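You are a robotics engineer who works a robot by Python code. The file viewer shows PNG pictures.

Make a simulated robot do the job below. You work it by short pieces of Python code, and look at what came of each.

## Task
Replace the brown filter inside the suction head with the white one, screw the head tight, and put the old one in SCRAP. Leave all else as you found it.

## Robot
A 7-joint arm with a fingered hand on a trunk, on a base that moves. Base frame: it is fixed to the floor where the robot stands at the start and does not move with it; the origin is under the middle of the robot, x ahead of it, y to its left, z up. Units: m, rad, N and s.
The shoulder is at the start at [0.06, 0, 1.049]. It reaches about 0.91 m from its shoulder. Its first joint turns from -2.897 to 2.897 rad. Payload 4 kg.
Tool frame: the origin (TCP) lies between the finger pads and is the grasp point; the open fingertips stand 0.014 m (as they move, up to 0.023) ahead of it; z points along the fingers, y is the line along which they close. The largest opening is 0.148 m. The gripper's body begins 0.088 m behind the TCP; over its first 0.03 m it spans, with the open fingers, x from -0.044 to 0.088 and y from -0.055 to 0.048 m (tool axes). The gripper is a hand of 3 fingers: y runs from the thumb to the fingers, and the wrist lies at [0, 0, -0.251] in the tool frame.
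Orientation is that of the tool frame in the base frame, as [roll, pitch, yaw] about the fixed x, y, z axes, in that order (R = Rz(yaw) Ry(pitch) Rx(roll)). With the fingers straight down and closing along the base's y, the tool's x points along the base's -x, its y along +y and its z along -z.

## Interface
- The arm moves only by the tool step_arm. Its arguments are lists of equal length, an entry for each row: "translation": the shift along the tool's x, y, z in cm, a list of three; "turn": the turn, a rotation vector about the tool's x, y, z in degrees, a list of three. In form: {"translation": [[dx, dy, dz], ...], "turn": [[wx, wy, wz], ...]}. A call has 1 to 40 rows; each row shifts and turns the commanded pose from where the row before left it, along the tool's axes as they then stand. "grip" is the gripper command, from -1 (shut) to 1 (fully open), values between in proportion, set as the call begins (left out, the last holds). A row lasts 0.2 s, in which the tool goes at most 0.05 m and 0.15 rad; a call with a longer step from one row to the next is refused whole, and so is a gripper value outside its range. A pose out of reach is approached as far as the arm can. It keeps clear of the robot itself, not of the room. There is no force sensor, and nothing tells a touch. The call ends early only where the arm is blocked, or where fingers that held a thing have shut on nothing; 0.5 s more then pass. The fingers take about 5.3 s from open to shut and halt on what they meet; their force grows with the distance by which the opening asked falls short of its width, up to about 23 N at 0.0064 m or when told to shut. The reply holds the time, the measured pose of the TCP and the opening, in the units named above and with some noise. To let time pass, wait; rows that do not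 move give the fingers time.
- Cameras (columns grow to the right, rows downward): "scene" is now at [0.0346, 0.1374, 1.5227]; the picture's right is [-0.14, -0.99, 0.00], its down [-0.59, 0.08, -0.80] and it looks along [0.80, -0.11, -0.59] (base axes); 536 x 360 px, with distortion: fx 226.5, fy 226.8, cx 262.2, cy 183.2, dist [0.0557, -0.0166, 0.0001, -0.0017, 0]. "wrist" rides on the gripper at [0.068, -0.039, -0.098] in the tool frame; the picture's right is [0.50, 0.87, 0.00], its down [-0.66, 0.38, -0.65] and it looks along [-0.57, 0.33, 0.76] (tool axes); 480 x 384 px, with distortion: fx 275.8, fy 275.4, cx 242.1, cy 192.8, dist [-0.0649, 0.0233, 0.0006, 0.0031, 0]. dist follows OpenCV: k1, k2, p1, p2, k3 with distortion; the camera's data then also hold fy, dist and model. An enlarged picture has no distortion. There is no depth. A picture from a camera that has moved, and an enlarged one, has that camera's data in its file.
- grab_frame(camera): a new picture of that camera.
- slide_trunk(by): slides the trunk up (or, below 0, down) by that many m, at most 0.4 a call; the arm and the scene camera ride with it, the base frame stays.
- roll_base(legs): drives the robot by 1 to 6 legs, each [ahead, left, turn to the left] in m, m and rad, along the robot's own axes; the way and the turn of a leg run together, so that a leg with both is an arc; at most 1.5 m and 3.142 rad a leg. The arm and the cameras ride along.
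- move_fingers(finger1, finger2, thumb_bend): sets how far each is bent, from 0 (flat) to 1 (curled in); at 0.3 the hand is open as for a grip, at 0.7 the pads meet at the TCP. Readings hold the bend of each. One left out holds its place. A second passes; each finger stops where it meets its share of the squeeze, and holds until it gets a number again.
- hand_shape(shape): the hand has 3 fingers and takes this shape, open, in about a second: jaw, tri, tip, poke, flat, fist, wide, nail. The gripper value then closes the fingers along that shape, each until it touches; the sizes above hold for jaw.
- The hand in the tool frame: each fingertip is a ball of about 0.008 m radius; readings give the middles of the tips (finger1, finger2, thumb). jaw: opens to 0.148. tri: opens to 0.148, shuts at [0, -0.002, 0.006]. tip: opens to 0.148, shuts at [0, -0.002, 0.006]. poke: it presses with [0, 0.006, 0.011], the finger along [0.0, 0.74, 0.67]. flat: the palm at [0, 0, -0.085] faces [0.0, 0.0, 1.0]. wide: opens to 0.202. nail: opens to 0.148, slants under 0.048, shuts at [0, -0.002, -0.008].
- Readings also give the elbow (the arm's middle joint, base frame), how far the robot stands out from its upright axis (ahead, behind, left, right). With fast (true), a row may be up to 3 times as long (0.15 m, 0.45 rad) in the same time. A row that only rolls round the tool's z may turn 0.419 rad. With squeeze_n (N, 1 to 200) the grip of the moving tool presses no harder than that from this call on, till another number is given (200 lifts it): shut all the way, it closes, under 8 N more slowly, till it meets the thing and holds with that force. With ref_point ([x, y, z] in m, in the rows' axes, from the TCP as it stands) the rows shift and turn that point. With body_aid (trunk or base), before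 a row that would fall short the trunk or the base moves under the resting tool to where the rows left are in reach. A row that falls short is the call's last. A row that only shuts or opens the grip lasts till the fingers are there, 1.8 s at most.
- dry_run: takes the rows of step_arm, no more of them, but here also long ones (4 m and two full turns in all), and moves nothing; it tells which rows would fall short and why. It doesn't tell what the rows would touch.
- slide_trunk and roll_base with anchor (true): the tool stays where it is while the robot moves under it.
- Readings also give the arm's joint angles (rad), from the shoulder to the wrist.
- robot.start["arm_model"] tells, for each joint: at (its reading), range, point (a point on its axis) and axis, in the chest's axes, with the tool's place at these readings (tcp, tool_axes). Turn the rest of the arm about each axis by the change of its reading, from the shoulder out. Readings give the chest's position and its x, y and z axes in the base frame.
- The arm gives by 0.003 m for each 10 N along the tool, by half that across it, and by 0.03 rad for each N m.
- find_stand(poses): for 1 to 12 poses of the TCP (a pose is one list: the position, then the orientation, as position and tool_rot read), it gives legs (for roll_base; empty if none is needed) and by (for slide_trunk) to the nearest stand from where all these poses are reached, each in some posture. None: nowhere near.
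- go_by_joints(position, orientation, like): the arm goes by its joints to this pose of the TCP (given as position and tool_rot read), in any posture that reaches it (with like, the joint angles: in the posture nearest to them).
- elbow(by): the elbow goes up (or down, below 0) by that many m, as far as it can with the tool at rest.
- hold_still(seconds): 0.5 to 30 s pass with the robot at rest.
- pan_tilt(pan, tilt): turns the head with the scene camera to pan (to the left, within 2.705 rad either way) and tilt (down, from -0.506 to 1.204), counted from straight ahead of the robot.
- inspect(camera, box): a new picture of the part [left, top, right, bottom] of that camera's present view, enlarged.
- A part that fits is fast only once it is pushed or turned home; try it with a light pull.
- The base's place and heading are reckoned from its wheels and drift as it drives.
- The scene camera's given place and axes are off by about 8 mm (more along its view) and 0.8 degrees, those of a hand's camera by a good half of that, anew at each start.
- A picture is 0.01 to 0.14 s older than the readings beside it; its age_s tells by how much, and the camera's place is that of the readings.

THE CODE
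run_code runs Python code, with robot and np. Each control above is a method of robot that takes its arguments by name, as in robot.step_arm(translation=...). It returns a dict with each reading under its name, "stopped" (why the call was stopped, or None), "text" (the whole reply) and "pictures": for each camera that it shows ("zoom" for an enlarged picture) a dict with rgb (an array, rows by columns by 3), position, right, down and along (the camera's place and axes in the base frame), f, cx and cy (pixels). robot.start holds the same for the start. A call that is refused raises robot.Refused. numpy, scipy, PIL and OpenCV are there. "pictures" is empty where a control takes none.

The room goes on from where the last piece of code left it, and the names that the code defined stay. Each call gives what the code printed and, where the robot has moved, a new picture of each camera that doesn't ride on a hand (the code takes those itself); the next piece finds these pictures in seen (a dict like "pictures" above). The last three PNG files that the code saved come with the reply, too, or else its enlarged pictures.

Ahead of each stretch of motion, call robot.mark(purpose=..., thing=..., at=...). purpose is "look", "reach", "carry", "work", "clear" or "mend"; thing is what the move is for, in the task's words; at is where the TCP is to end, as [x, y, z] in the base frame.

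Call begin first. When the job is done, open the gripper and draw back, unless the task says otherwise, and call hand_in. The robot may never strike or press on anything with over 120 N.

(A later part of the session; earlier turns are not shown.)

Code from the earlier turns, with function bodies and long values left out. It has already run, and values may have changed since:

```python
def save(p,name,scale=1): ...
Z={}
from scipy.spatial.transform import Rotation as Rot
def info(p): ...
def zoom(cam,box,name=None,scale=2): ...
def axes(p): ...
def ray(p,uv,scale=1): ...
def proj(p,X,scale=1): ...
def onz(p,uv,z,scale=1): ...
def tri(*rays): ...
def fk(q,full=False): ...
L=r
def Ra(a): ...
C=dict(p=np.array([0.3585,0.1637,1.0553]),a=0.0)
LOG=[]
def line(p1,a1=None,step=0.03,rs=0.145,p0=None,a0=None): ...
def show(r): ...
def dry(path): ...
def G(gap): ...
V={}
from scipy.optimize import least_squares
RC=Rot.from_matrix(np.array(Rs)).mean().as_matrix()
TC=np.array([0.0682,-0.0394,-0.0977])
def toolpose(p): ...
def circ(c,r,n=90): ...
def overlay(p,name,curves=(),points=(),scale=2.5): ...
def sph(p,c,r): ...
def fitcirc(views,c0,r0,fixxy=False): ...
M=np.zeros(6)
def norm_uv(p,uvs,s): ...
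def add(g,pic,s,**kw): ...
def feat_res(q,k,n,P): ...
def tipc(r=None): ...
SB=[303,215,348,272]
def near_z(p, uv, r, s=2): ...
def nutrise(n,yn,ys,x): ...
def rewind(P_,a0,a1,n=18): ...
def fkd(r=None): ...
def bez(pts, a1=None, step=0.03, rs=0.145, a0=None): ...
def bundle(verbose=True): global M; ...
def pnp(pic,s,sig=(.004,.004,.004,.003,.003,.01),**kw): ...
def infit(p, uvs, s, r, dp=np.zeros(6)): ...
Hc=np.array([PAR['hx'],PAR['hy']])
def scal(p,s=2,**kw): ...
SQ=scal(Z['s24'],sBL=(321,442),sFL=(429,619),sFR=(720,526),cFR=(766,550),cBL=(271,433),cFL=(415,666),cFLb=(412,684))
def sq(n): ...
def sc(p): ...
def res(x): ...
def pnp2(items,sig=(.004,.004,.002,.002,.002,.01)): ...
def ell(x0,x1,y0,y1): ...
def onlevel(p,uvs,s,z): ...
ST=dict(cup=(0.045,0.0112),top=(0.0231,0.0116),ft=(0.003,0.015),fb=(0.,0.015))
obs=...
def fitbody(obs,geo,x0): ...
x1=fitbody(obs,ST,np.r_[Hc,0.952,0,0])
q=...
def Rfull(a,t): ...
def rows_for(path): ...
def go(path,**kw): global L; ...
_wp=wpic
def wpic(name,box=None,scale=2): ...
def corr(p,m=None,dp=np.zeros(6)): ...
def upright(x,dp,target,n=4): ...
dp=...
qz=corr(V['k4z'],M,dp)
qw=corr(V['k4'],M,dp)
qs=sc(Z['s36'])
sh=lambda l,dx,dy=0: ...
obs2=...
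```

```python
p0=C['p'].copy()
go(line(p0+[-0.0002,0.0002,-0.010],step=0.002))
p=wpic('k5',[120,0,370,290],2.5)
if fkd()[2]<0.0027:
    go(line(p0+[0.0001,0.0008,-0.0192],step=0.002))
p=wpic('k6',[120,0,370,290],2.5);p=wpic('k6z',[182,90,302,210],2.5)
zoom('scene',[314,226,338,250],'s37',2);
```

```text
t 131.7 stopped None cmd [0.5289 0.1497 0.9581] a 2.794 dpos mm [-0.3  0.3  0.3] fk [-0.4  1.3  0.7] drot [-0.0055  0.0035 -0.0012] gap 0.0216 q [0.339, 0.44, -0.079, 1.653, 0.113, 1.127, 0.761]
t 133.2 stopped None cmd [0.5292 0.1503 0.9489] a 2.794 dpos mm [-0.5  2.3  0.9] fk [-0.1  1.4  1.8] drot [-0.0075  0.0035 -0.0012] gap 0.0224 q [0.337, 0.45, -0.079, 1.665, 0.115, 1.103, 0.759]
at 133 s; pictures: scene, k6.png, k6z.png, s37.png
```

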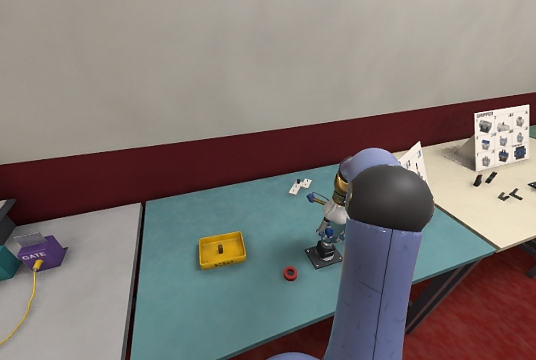

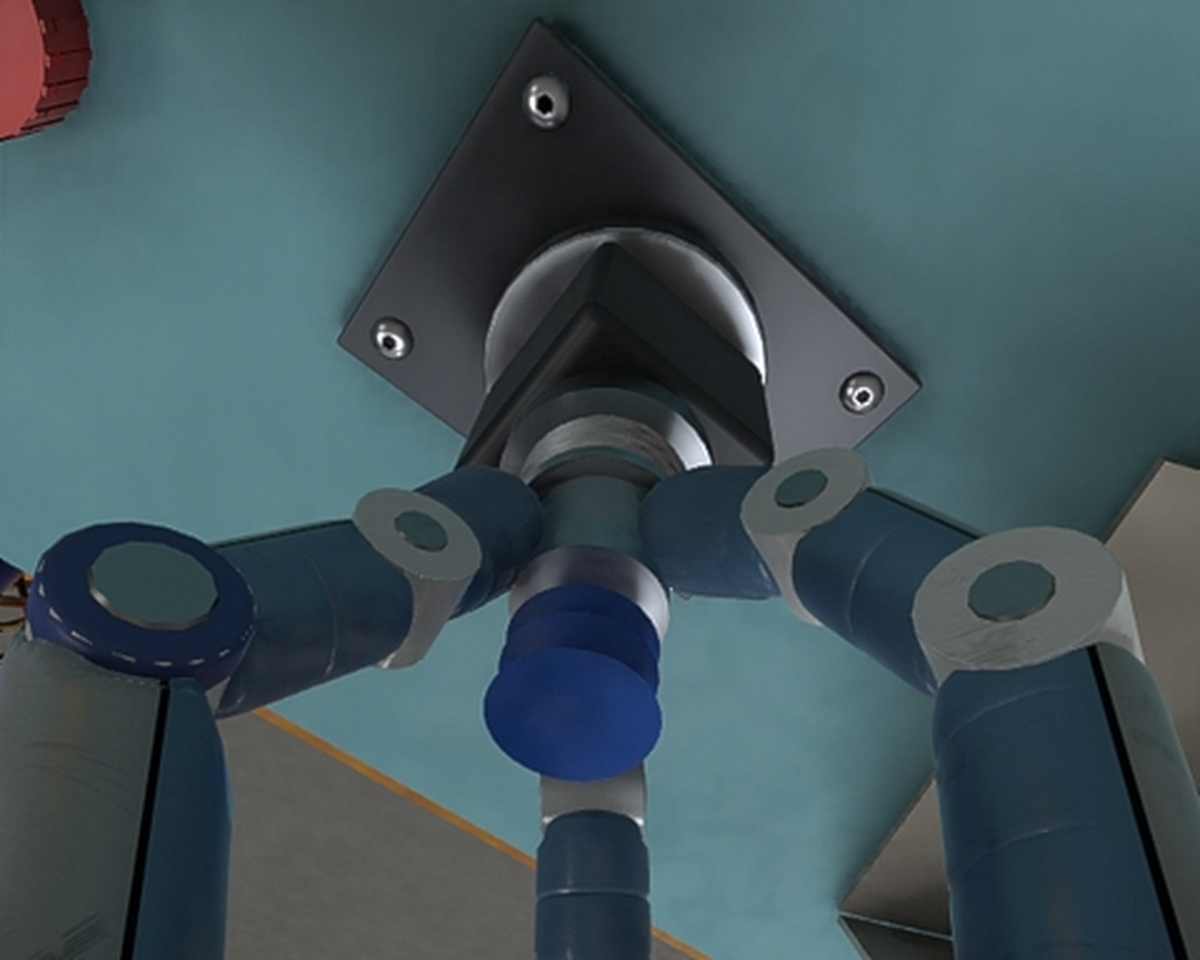

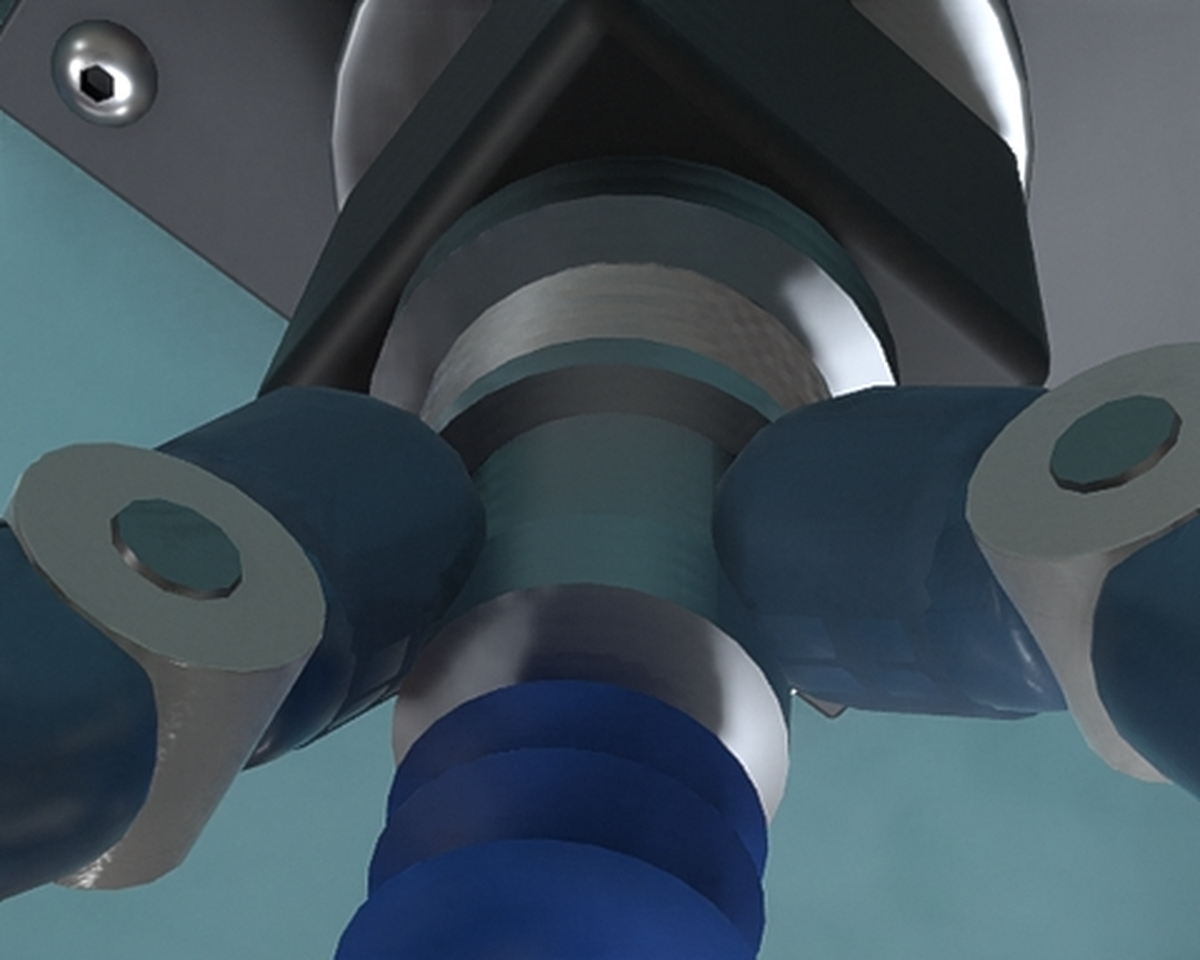

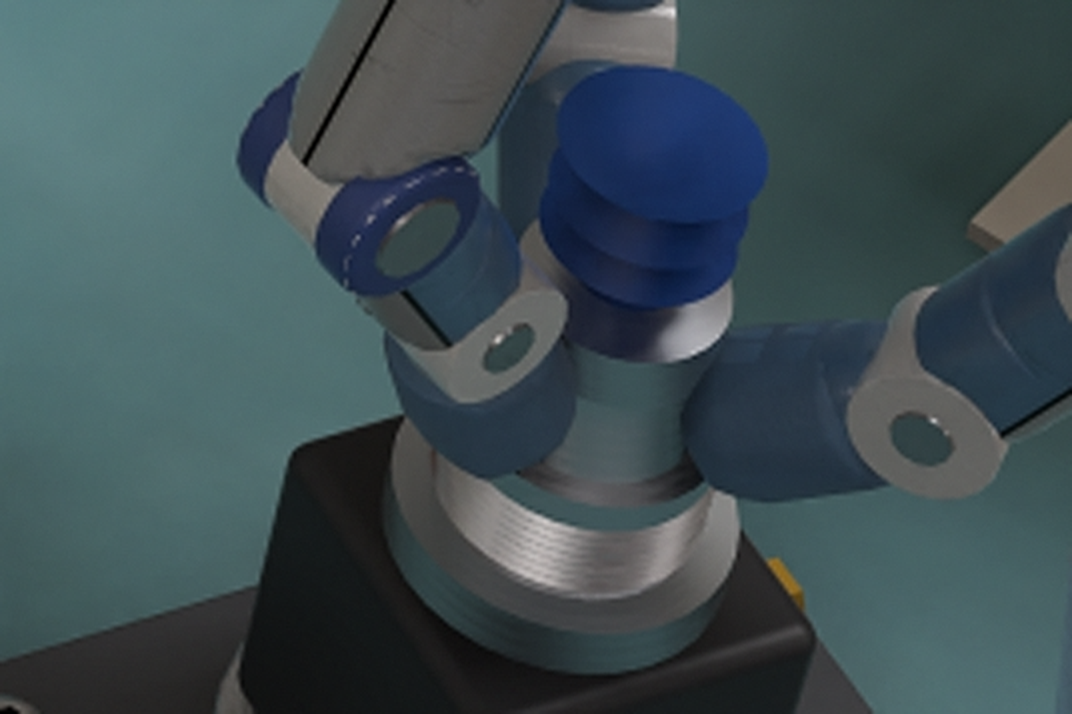

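```python
robot.mark(purpose='clear',thing='cup stem of the suction head',at=[*Hc,1.01])
go([(C['p'],C['a'])],grip=G(0.058),squeeze_n=200)
p=wpic('k7',[120,0,370,290],2.5)
o_=onlevel(V['nut_tab'],ell(449,718,270,506),2.5,0.867);NT=V['nut_tab']['cp'][:2]+o_[0];print(o_,NT)
o_=onlevel(V['k1'],ell(267,385,855,918),2.5,0.867);NT2=V['k1']['cp'][:2]+o_[0];print(o_,NT2)
NT=(NT+NT2)/2
robot.mark(purpose='reach',thing='red nut of the suction head',at=[*NT,0.8665])
p0=C['p'].copy();t0=C['t'].copy();p1=np.array([*Hc,0.995])
up=[(p0+(p1-p0)*s,C['a'],t0*(1-s)) for s in (0.15,0.4,0.7,1.0)]
path=up+[(a_,b_,np.zeros(3)) for a_,b_ in bez([p1,[*Hc,1.04],[*NT,1.03],[*NT,0.98],[*NT,0.885]],a1=0.8,step=0.03)+line([*NT,0.8675],a1=0.8,a0=0.8,p0=[*NT,0.885],step=0.006)]
go(path)
p=wpic('r1',[170,100,314,240],2.5)
zoom('scene',[268,222,350,305],'s38',2);
```

```text
t 134.7 stopped None cmd [0.5292 0.1503 0.9489] a 2.794 dpos mm [0.1 1.2 1.8] fk [-0.4  1.5  0. ] drot [-0.0055  0.0035 -0.0012] gap 0.0577 q [0.337, 0.452, -0.079, 1.667, 0.115, 1.101, 0.759]
(array([0.0026, 0.0052]), np.float64(0.012038247575549575)) [0.4711 0.2874]
(array([-0.094 , -0.0249]), np.float64(0.012032707840757727)) [0.4711 0.2863]
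t 139.7 stopped None cmd [0.4711 0.2868 0.8675] a 0.800 dpos mm [-1.6  1.8 -0.3] fk [-1.4  1.7  0.2] drot [-0.0016 -0.001   0.0006] gap 0.058 q [0.291, 0.344, 0.257, 2.159, -0.14, 0.653, -0.707]
at 140 s; pictures: scene, k7.png, r1.png, s38.png
```

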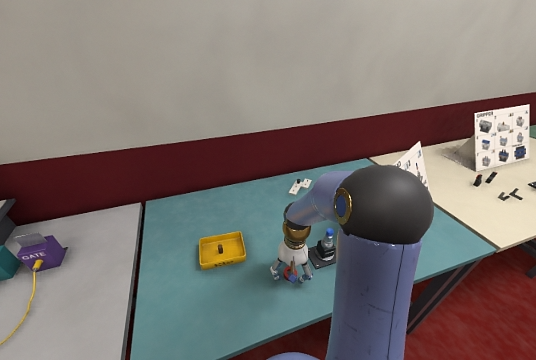

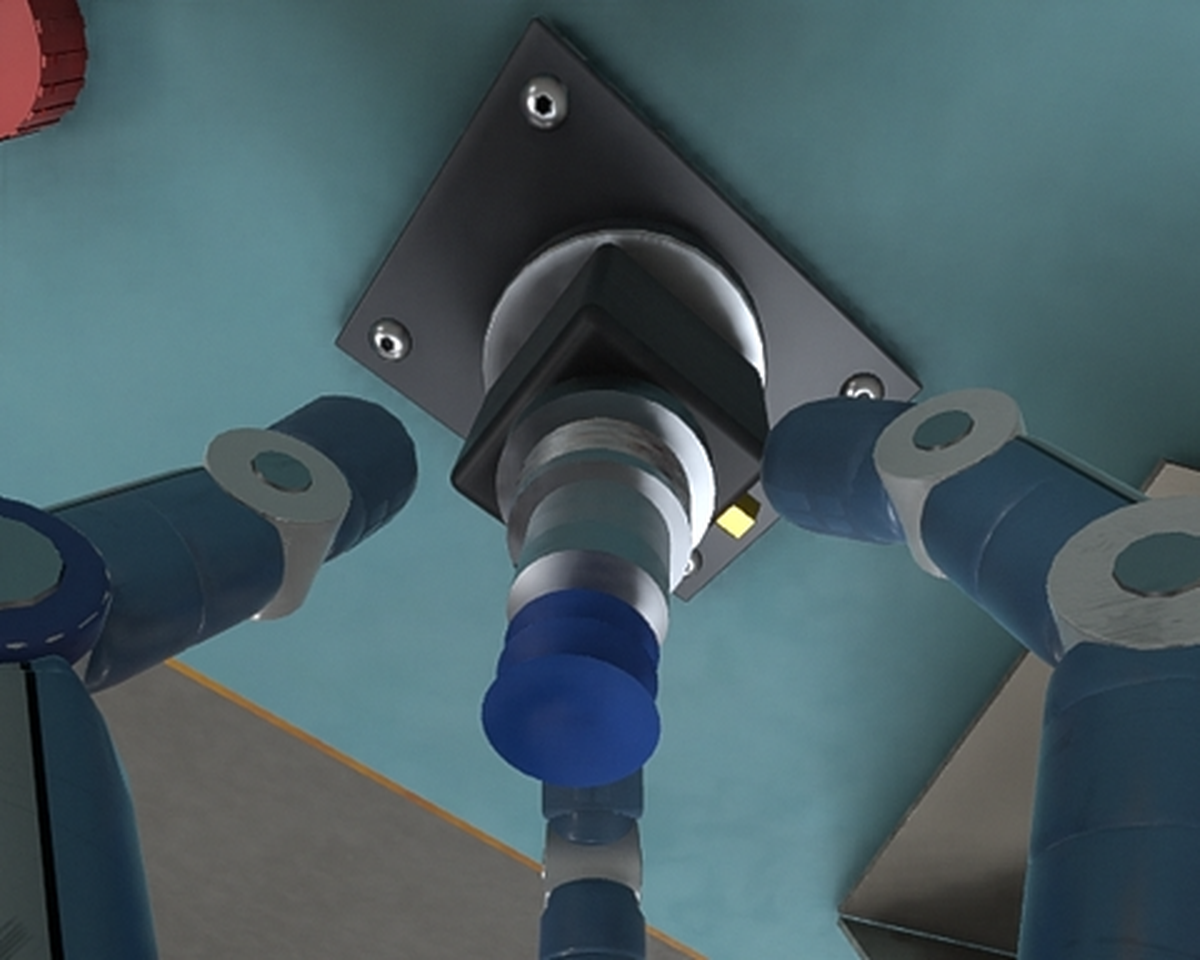

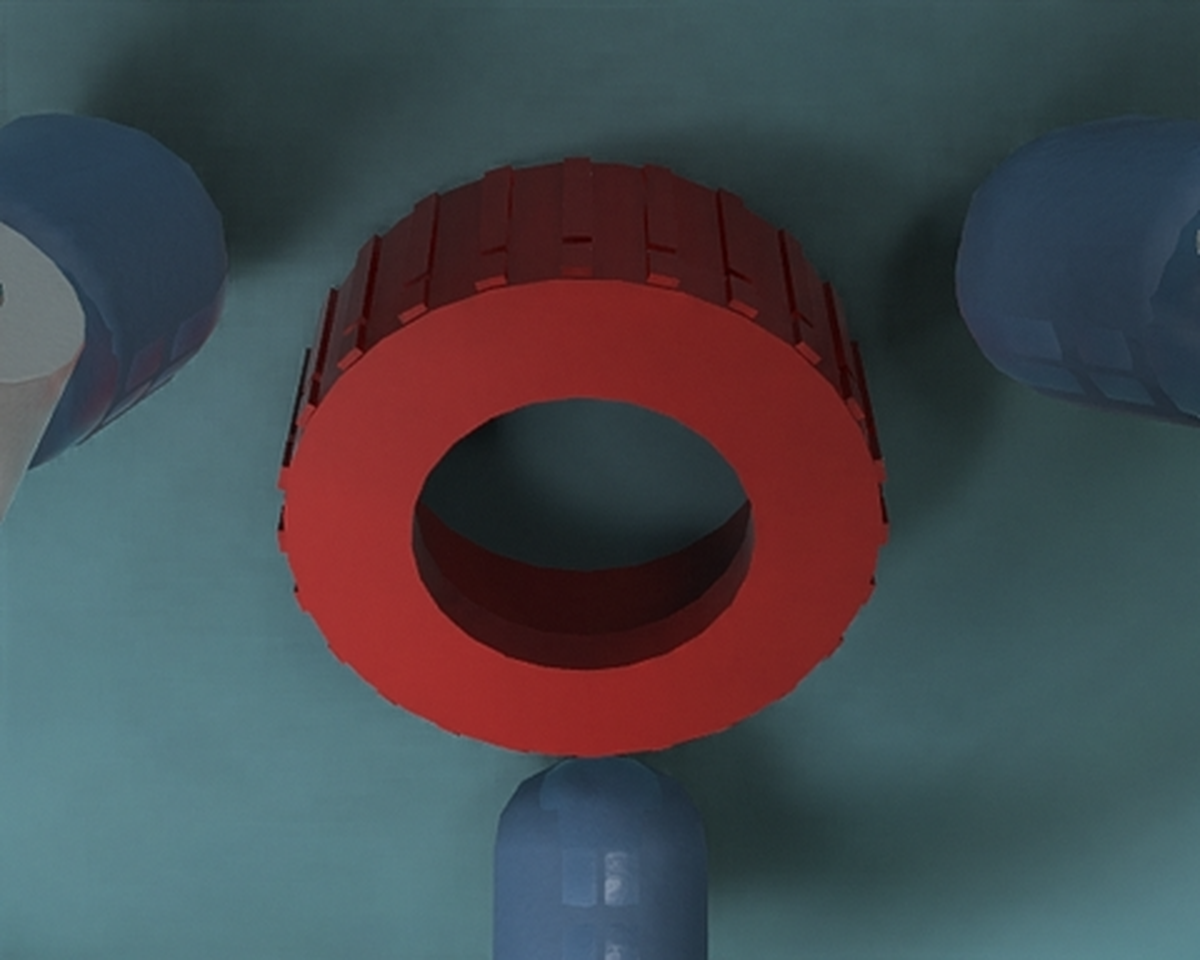

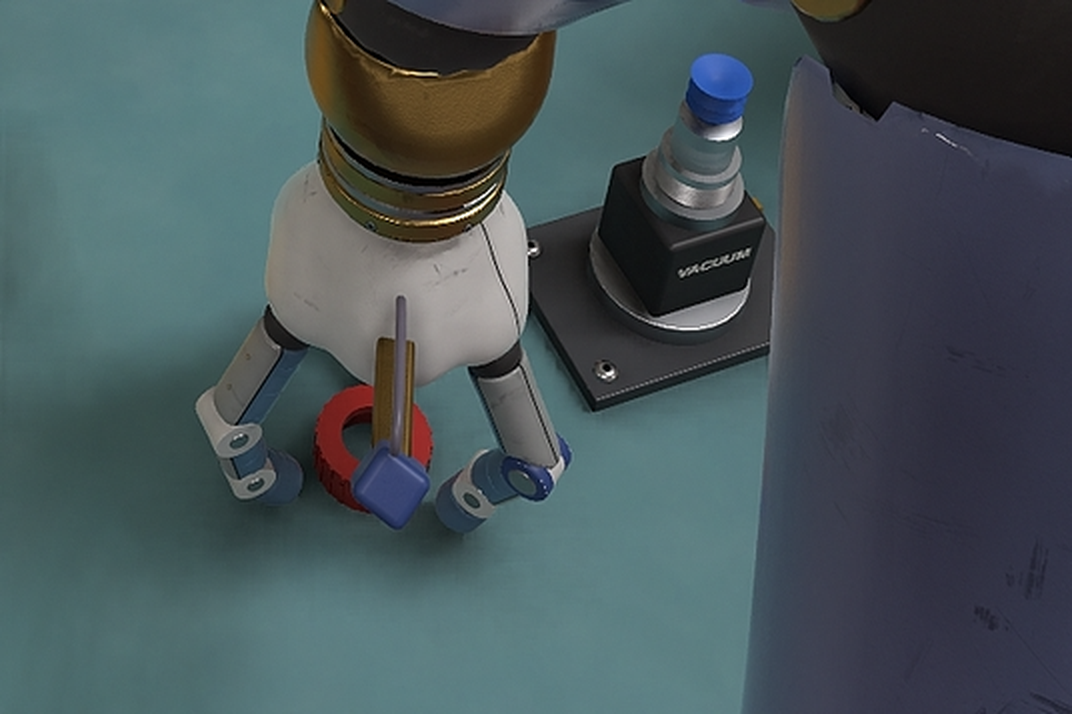

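```python
o_=onlevel(V['r1'],ell(413,754,397,669),2.5,0.867);print(o_,infit(V['r1'],ell(284,882,279,755),2.5,0.021))
P_=np.r_[C['p'][:2]+o_[0],0.8668]
go([(P_,C['a'])]*6,grip=G(0.034));tipc()
p=wpic('r2',[170,100,314,240],2.5)
```

```text
(array([-0.0013, -0.0007]), np.float64(0.011938296687972767)) (array([-0.0005, -0.001 , -0.0015]), array([ 0.01, -0.04, -0.  ,  0.04, -0.  , -0.03, -0.  ,  0.03]))
t 141.1 stopped None cmd [0.4698 0.2861 0.8668] a 0.800 dpos mm [-1.9  2.6 -0.4] fk [-1.3  2.9 -0.2] drot [-0.0016 -0.003   0.0006] gap 0.0414 q [0.29, 0.344, 0.257, 2.164, -0.141, 0.648, -0.705]
tip radii mm [23.9 25.1 26.1] mean 25.0 centre tool mm [-0.7 -1.1] base [-0.3 -1.2] z [0.0036 0.0043 0.0044]
at 141 s; pictures: scene, r2.png
```

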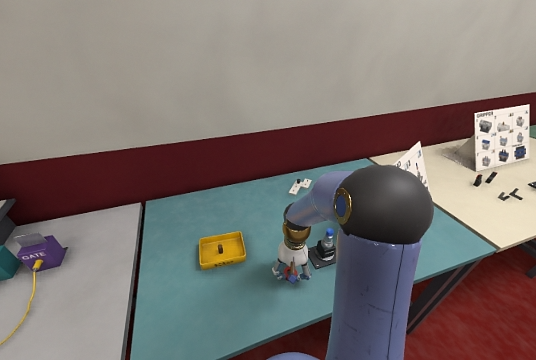

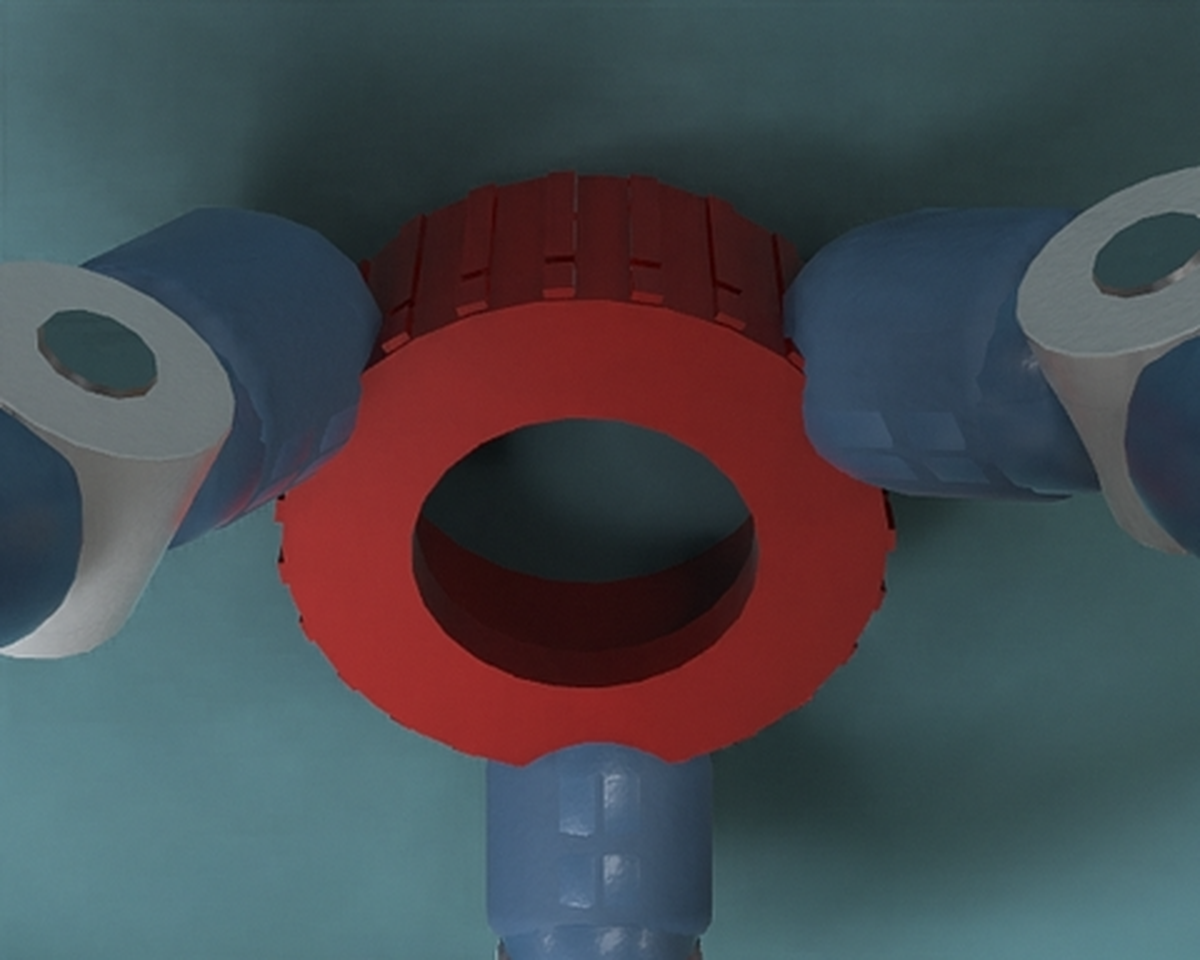

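```python
robot.mark(purpose='carry',thing='red nut onto the suction head',at=[*Hc,0.945])
go(line(C['p']+[0,0,0.015],step=0.005));tipc()
p=wpic('r3',[170,100,314,240],2.5)
```

```text
t 142.1 stopped None cmd [0.4698 0.2861 0.8818] a 0.800 dpos mm [-0.6  2.9  0.7] fk [-0.1  1.7  0.7] drot [-0.0036 -0.003   0.0006] gap 0.0414 q [0.3, 0.309, 0.264, 2.15, -0.124, 0.693, -0.723]
tip radii mm [23.1 24.9 26.1] mean 24.7 centre tool mm [-1.  -1.4] base [-0.3 -1.7] z [0.0034 0.0049 0.0044]
at 142 s; pictures: scene, r3.png
```

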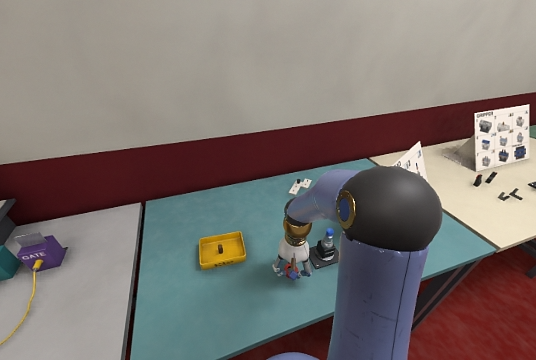

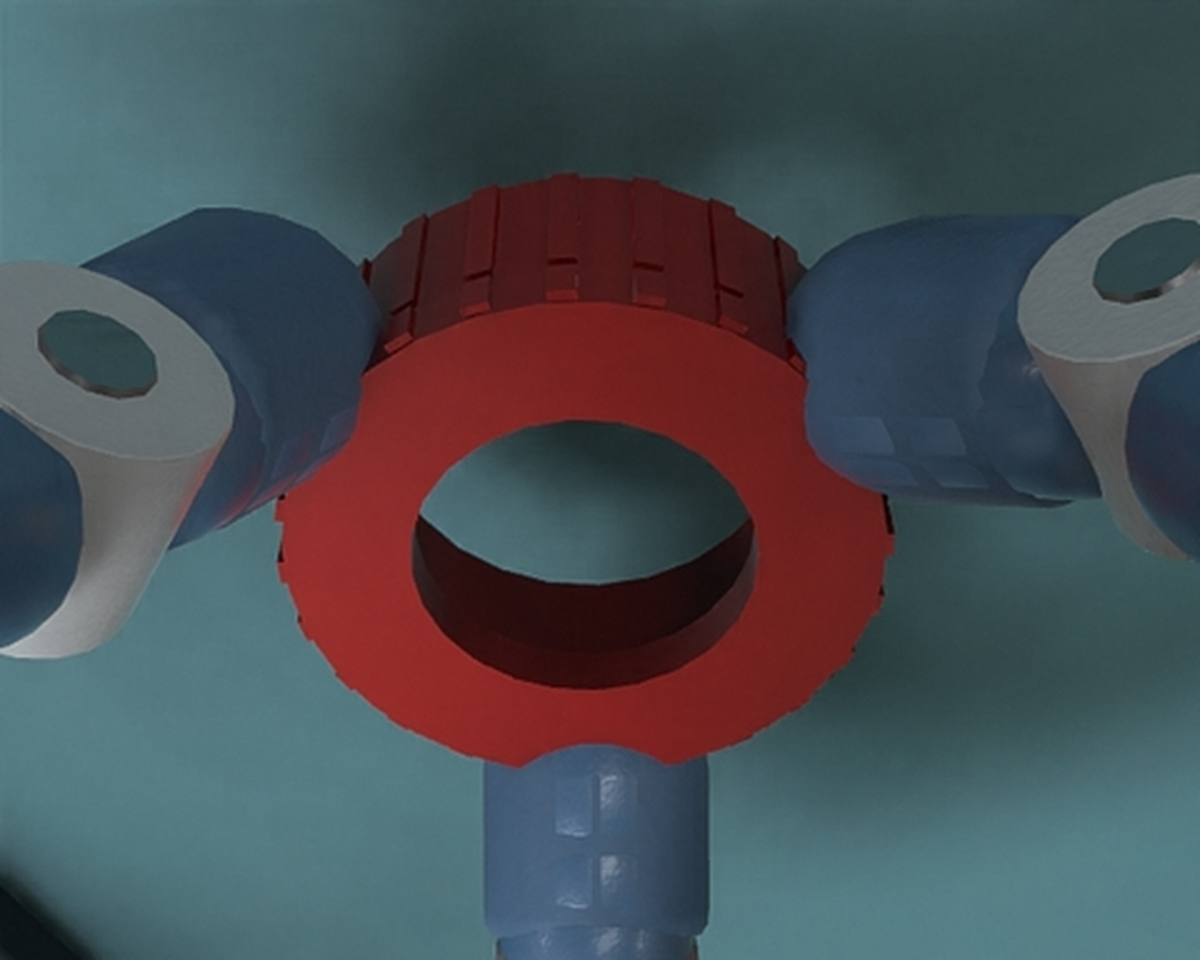

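```python
NG=dict(hole=(0.0167,0.012),top=(0.0167,0.0211),bot=(0.,0.0211))
q=corr(V['r3'])
nobs=lambda q:[(q,2.5,'hole',[(412,555),(462,460),(585,420),(708,457),(759,550),(710,647),(587,689),(464,651)]),(q,2.5,'top',[(420,335),(520,306),(600,302),(700,318),(770,350),(884,565),(865,625),(810,697),(735,745),(450,747),(370,700),(305,630),(283,540)]),(q,2.5,'bot',[(440,208),(520,185),(605,178),(685,196),(755,228)])]
xn=fitbody(nobs(q),NG,np.r_[C['p']+[0,0,-.016],0,0])
off_t=Ra(C['a']).T@(xn[:3]+np.r_[xn[3:],1]*0.014-C['p']);print(off_t)
a1=-1.1;T_=Hc-(Ra(a1)@off_t)[:2]+[0.0005,-0.0012]
p0=C['p'].copy()
path=bez([p0,[*p0[:2],1.0],[*p0[:2],1.05],[*T_,1.05],[*T_,1.05],[*T_,1.004]],a1=a1,step=0.03)+line([*T_,0.995],p0=[*T_,1.004],a0=a1,step=0.003)
go(path);tipc()
p=wpic('r4',[120,0,370,290],2.5);p=wpic('r4z',[170,80,314,220],2.5)
zoom('scene',[314,220,342,250],'s39',2);
```

```text
base [0.4702 0.2851 0.8649] off mm [-59.215  132.4321] tilt [-0.0021 -0.0046] res [ 0.2  0.   0.   0.3  0.3  0.   0.   0.2  0.2 -0.1 -0.1  0.   0.1 -0.  -0.   0.   0.1 -0.2 -0.2  0.2  0.   0.2 -0.1 -0.  -0.2 -0.1]
[-0.001  -0.0005  0.0029]
t 146.2 stopped None cmd [0.5289 0.1508 0.995 ] a -1.100 dpos mm [0.3 1.2 1.2] fk [0.3 1.6 0.9] drot [ 0.0006 -0.004   0.0044] gap 0.0411 q [0.675, 0.368, 0.401, 1.669, -0.152, 1.133, -2.901]
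tip radii mm [23.5 24.9 24.5] mean 24.3 centre tool mm [-0.8 -0.2] base [0.6 0.7] z [0.0046 0.0049 0.0042]
at 146 s; pictures: scene, r4.png, r4z.png, s39.png
```

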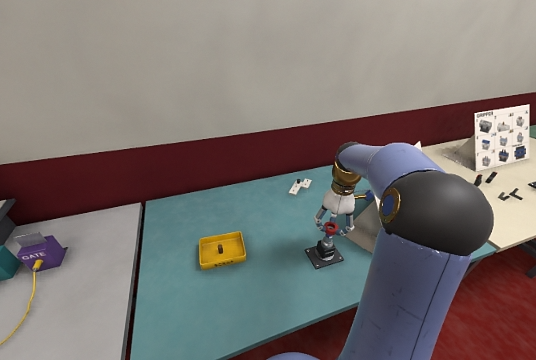

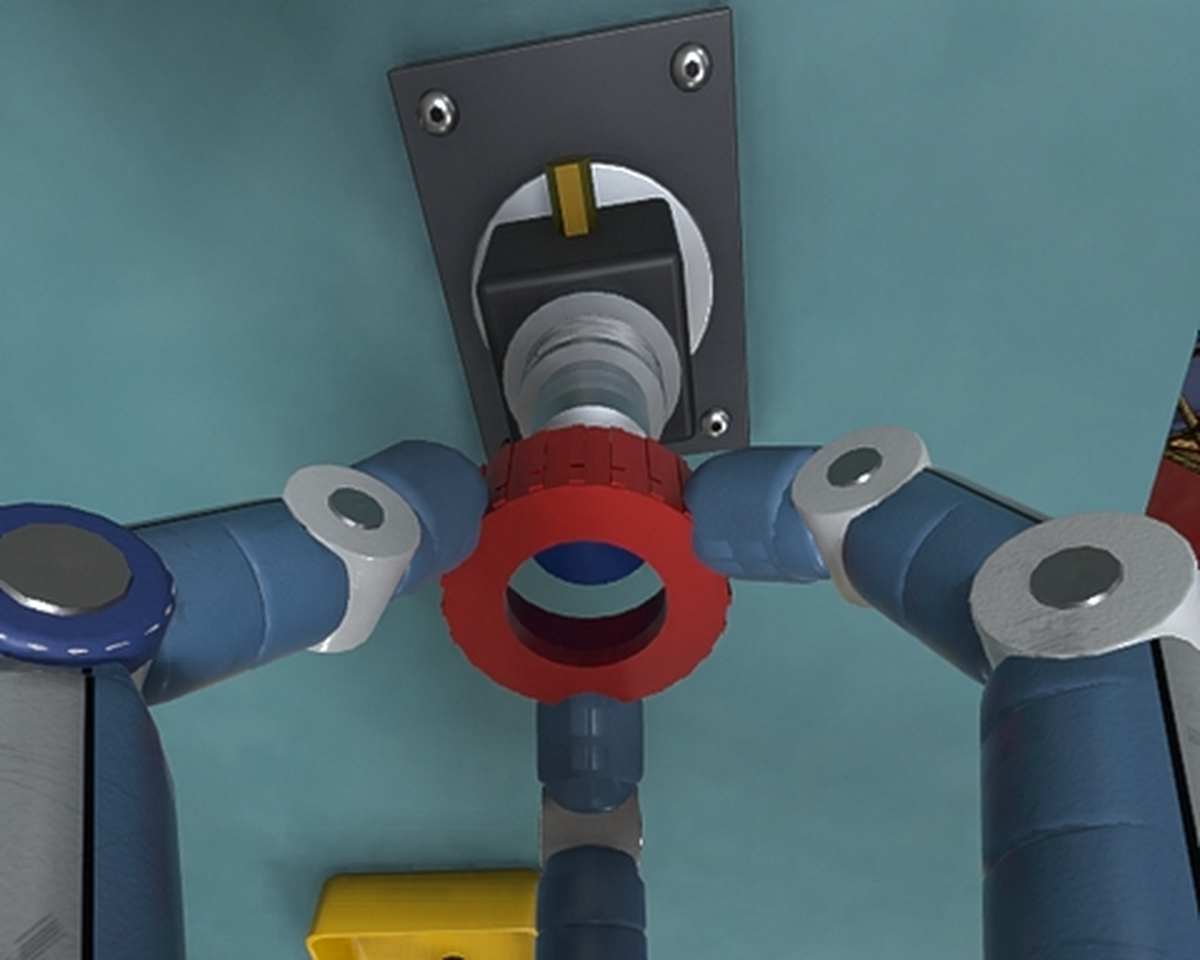

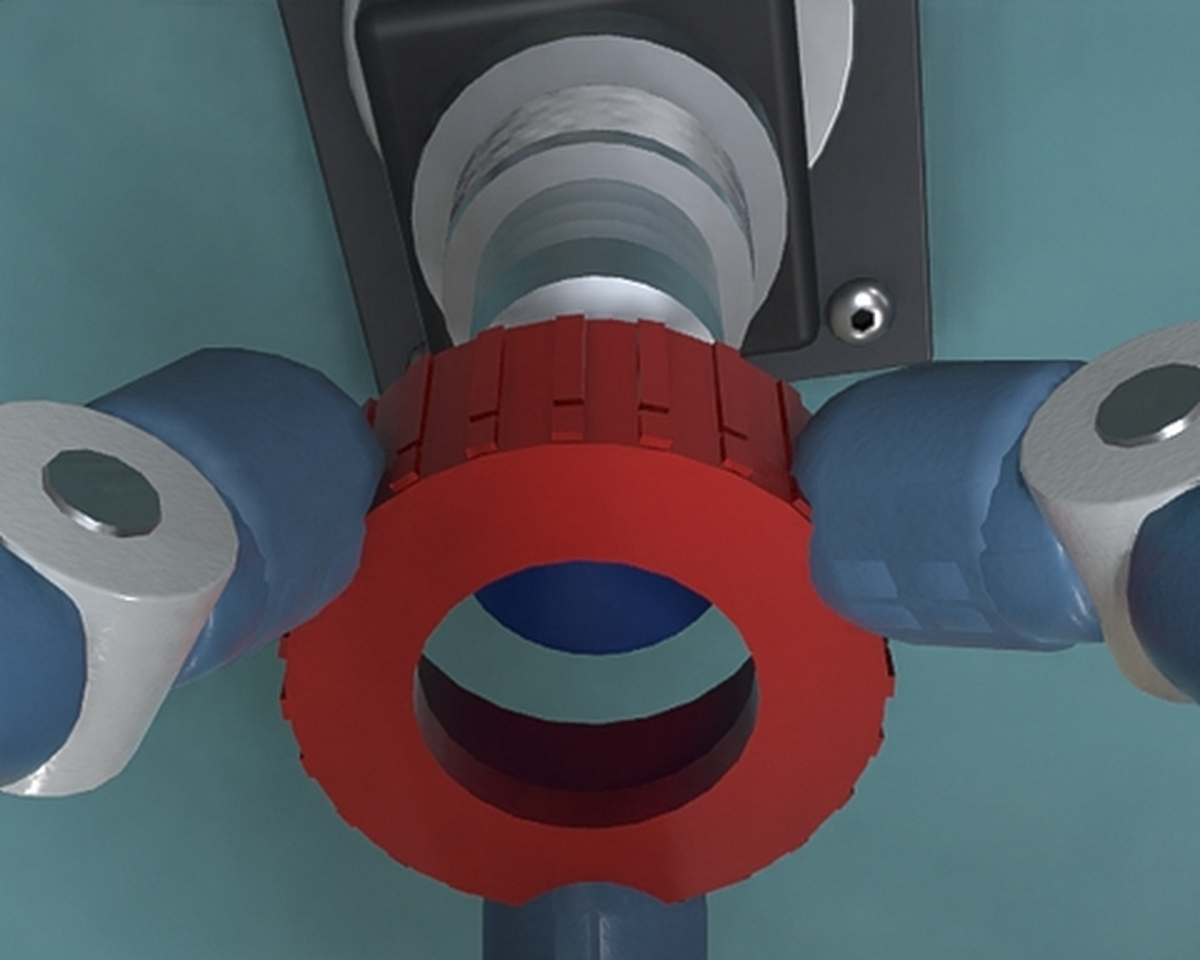

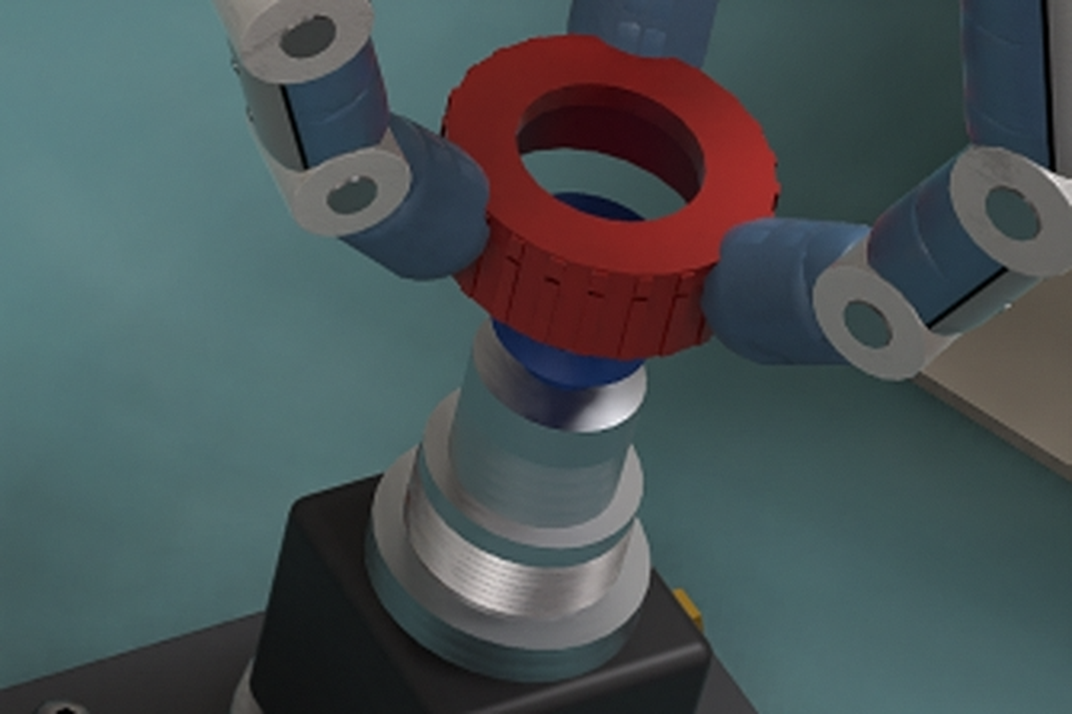

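```python
dp=pnp2([('r4',2.5,dict(sBR=(437,115),sFR=(693,68),sFL=(717,426),cBR=(387,72),cFR=(732,10))),('r4z',2.5,dict(stem=[(490,325),(530,292),(597,276),(660,291),(705,327)],cup=[(480,600),(530,640),(596,655),(660,641),(710,606)]))],sig=(.004,.004,.002,.004,.004,.01))
qz=corr(V['r4z'],M,dp);qs=sc(Z['s39'])
no=[(qz,2.5,'hole',[(414,694),(464,600),(587,560),(710,597),(759,690),(711,786),(588,828),(466,790)]),(qz,2.5,'top',[(430,474),(520,448),(600,443),(700,460),(770,492),(884,705),(865,765),(810,837),(735,885),(450,886),(370,838),(307,770),(285,680)]),(qz,2.5,'bot',[(450,347),(525,325),(610,319),(690,337),(760,370)]),
 (qs,2,'hole',[(517,137),(540,97),(595,83),(665,104),(705,160),(690,203),(630,222),(560,200)]),(qs,2,'top',[(520,238),(580,267),(640,275),(700,266),(775,180),(745,105),(530,38),(465,75)]),(qs,2,'bot',[(500,322),(565,352),(650,358),(690,348)])]
xn=fitbody(no,NG,np.r_[Hc,0.98,0,0]);print('lip centre off',(xn[:2]+xn[3:]*0.014-Hc)*1e3)
so=[(qz,2.5,'top',[(490,325),(530,292),(597,276),(660,291),(705,327)]),(qz,2.5,'cup',[(480,600),(530,640),(596,655),(660,641),(710,606)]),(qz,2.5,'ft',[(445,270),(480,191),(540,152),(598,142),(660,153),(718,192),(753,275)]),
 (qs,2,'top',[(472,355),(490,398),(535,426),(580,432),(625,419),(646,385)]),(qs,2,'ft',[(423,445),(445,502),(500,539),(560,548),(615,532),(642,490)]),(qs,2,'cup',[(553,195),(590,194),(640,215)])]
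xs=fitbody(so,ST,np.r_[Hc,0.932,0,0]);print('cup off',(xs[:2]+xs[3:]*0.045-Hc)*1e3,'stem top off',(xs[:2]+xs[3:]*0.023-Hc)*1e3)
```

```text
true-cmd (mm,mrad) [ 0.3  1.8  1.7 -0.4 -5.4 -6.9] sd [0.2 0.3 0.3 1.7 1.6 1.6] rms 0.66
base [0.5301 0.1528 0.9801] off mm [0.7385 0.1969] tilt [-0.0338  0.0133] res [ 0.7  0.5  0.  -0.2 -0.4 -0.1  0.3  0.5  0.5  0.1 -0.1 -0.4 -0.6 -0.5 -0.3  0.2  0.5  0.1  0.   0.5  0.5 -0.  -0.3 -0.3 -0.5 -0.4 -0.4 -0.6 -0.4  0.4  0.6
  0.6  0.4 -0.   0.1  0.4  0.1 -0.   0.4  0.5 -0.6 -0.5 -0.1  0.3  0.3  0.5]
lip centre off [0.2655 0.3833]
base [0.5292 0.1524 0.9319] off mm [-0.1351 -0.246 ] tilt [-0.0027  0.0052] res [ 0.2  0.1 -0.1 -0.3 -0.4  0.2  0.3  0.2 -0.1 -0.3 -0.1  0.  -0.1 -0.2 -0.2 -0.3 -0.4 -0.5  0.3  0.4  0.2  0.3  0.5 -0.5  0.1  0.3  0.   0.1  0.2 -0.4  0.2
  0.5]
cup off [-0.2588 -0.0128] stem top off [-0.1983 -0.1268]
at 146 s; pictures: none, as the robot has not moved
```

```python
xn=fitbody(no[:3],NG,np.r_[Hc,0.98,0,0]);xs=fitbody(so[:3],ST,np.r_[Hc,0.932,0,0])
def joint(no,so,z0):
    # wrist camera as is; scene camera may shift a little
    def res(x):
        out=[x[10:13]/0.002*0.2]
        for obs,geo,y in ((no,NG,x[:5]),(so,ST,x[5:10])):
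            n=np.array([y[3],y[4],1.]);n/=np.linalg.norm(n)
            for q,s,k,uvs in obs:
                c_=y[:3]+n*geo[k][0]
                for uv in uvs:
                    o,w=ray(q,uv,s)
                    if o[2]>1.4:o=o+x[10:13]
                    X=o+w*((c_-o)@n)/(w@n);out.append([(np.linalg.norm(X-c_)-geo[k][1])*1e3])
        out.append(x[8:10]/0.002*0.2)
        return np.concatenate(out)
    o=least_squares(res,np.r_[Hc,z0,0,0,Hc,0.932,0,0,0,0,0],x_scale=1e-3);x=o.x
    print('nut',x[:5],'stem',x[5:10],'cam',x[10:]*1e3,'rms %.2f'%np.sqrt(np.mean(o.fun**2)))
    print('lip-stem mm',(x[:2]+x[3:5]*0.014-x[5:7])*1e3,'skirt-neck mm',(x[:2]-Hc)*1e3);return x
xj=joint(no,so,0.98)
```

```text
base [0.5301 0.1533 0.98  ] off mm [0.7307 0.6431] tilt [-0.0001  0.0023] res [ 0.1  0.1  0.1  0.4  0.2  0.   0.   0.1  0.1 -0.1 -0.1 -0.  -0.  -0.  -0.1  0.   0.1 -0.2 -0.2  0.2  0.1  0.1 -0.1 -0.  -0.2 -0. ]
base [0.5294 0.1528 0.9315] off mm [0.0383 0.1152] tilt [0.0015 0.0045] res [ 0.   0.1  0.1 -0.  -0.1 -0.1  0.1  0.2 -0.  -0.  -0.2  0.  -0.  -0.   0.   0.1 -0.2]
nut [ 0.5303  0.1529  0.9803 -0.0223  0.015 ] stem [ 0.5295  0.1526  0.9321 -0.0001 -0.0006] cam [ 1.4818 -0.1218 -0.6819] rms 0.19
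lip-stem mm [0.4539 0.4763] skirt-neck mm [0.9432 0.2155]
at 146 s; pictures: none, as the robot has not moved
```

```python
p1=C['p']+[-0.0004,-0.0005,-0.006]
go(line(p1,step=0.003)+line([*p1[:2],0.964],p0=p1,step=0.003));tipc()
p=wpic('r5',[120,0,370,290],2.5);p=wpic('r5z',[170,80,314,220],2.5)
zoom('scene',[314,220,342,250],'s40',2);
```

```text
t 148.9 stopped None cmd [0.5285 0.1503 0.964 ] a -1.100 dpos mm [-1.6  1.7  0.6] fk [0.  1.9 0.7] drot [ 0.0006 -0.004   0.0044] gap 0.0406 q [0.67, 0.401, 0.393, 1.724, -0.169, 1.047, -2.885]
tip radii mm [23.5 25.7 24.5] mean 24.5 centre tool mm [-1.3  0. ] base [0.5 1.2] z [0.0046 0.0049 0.0042]
at 149 s; pictures: scene, r5.png, r5z.png, s40.png
```

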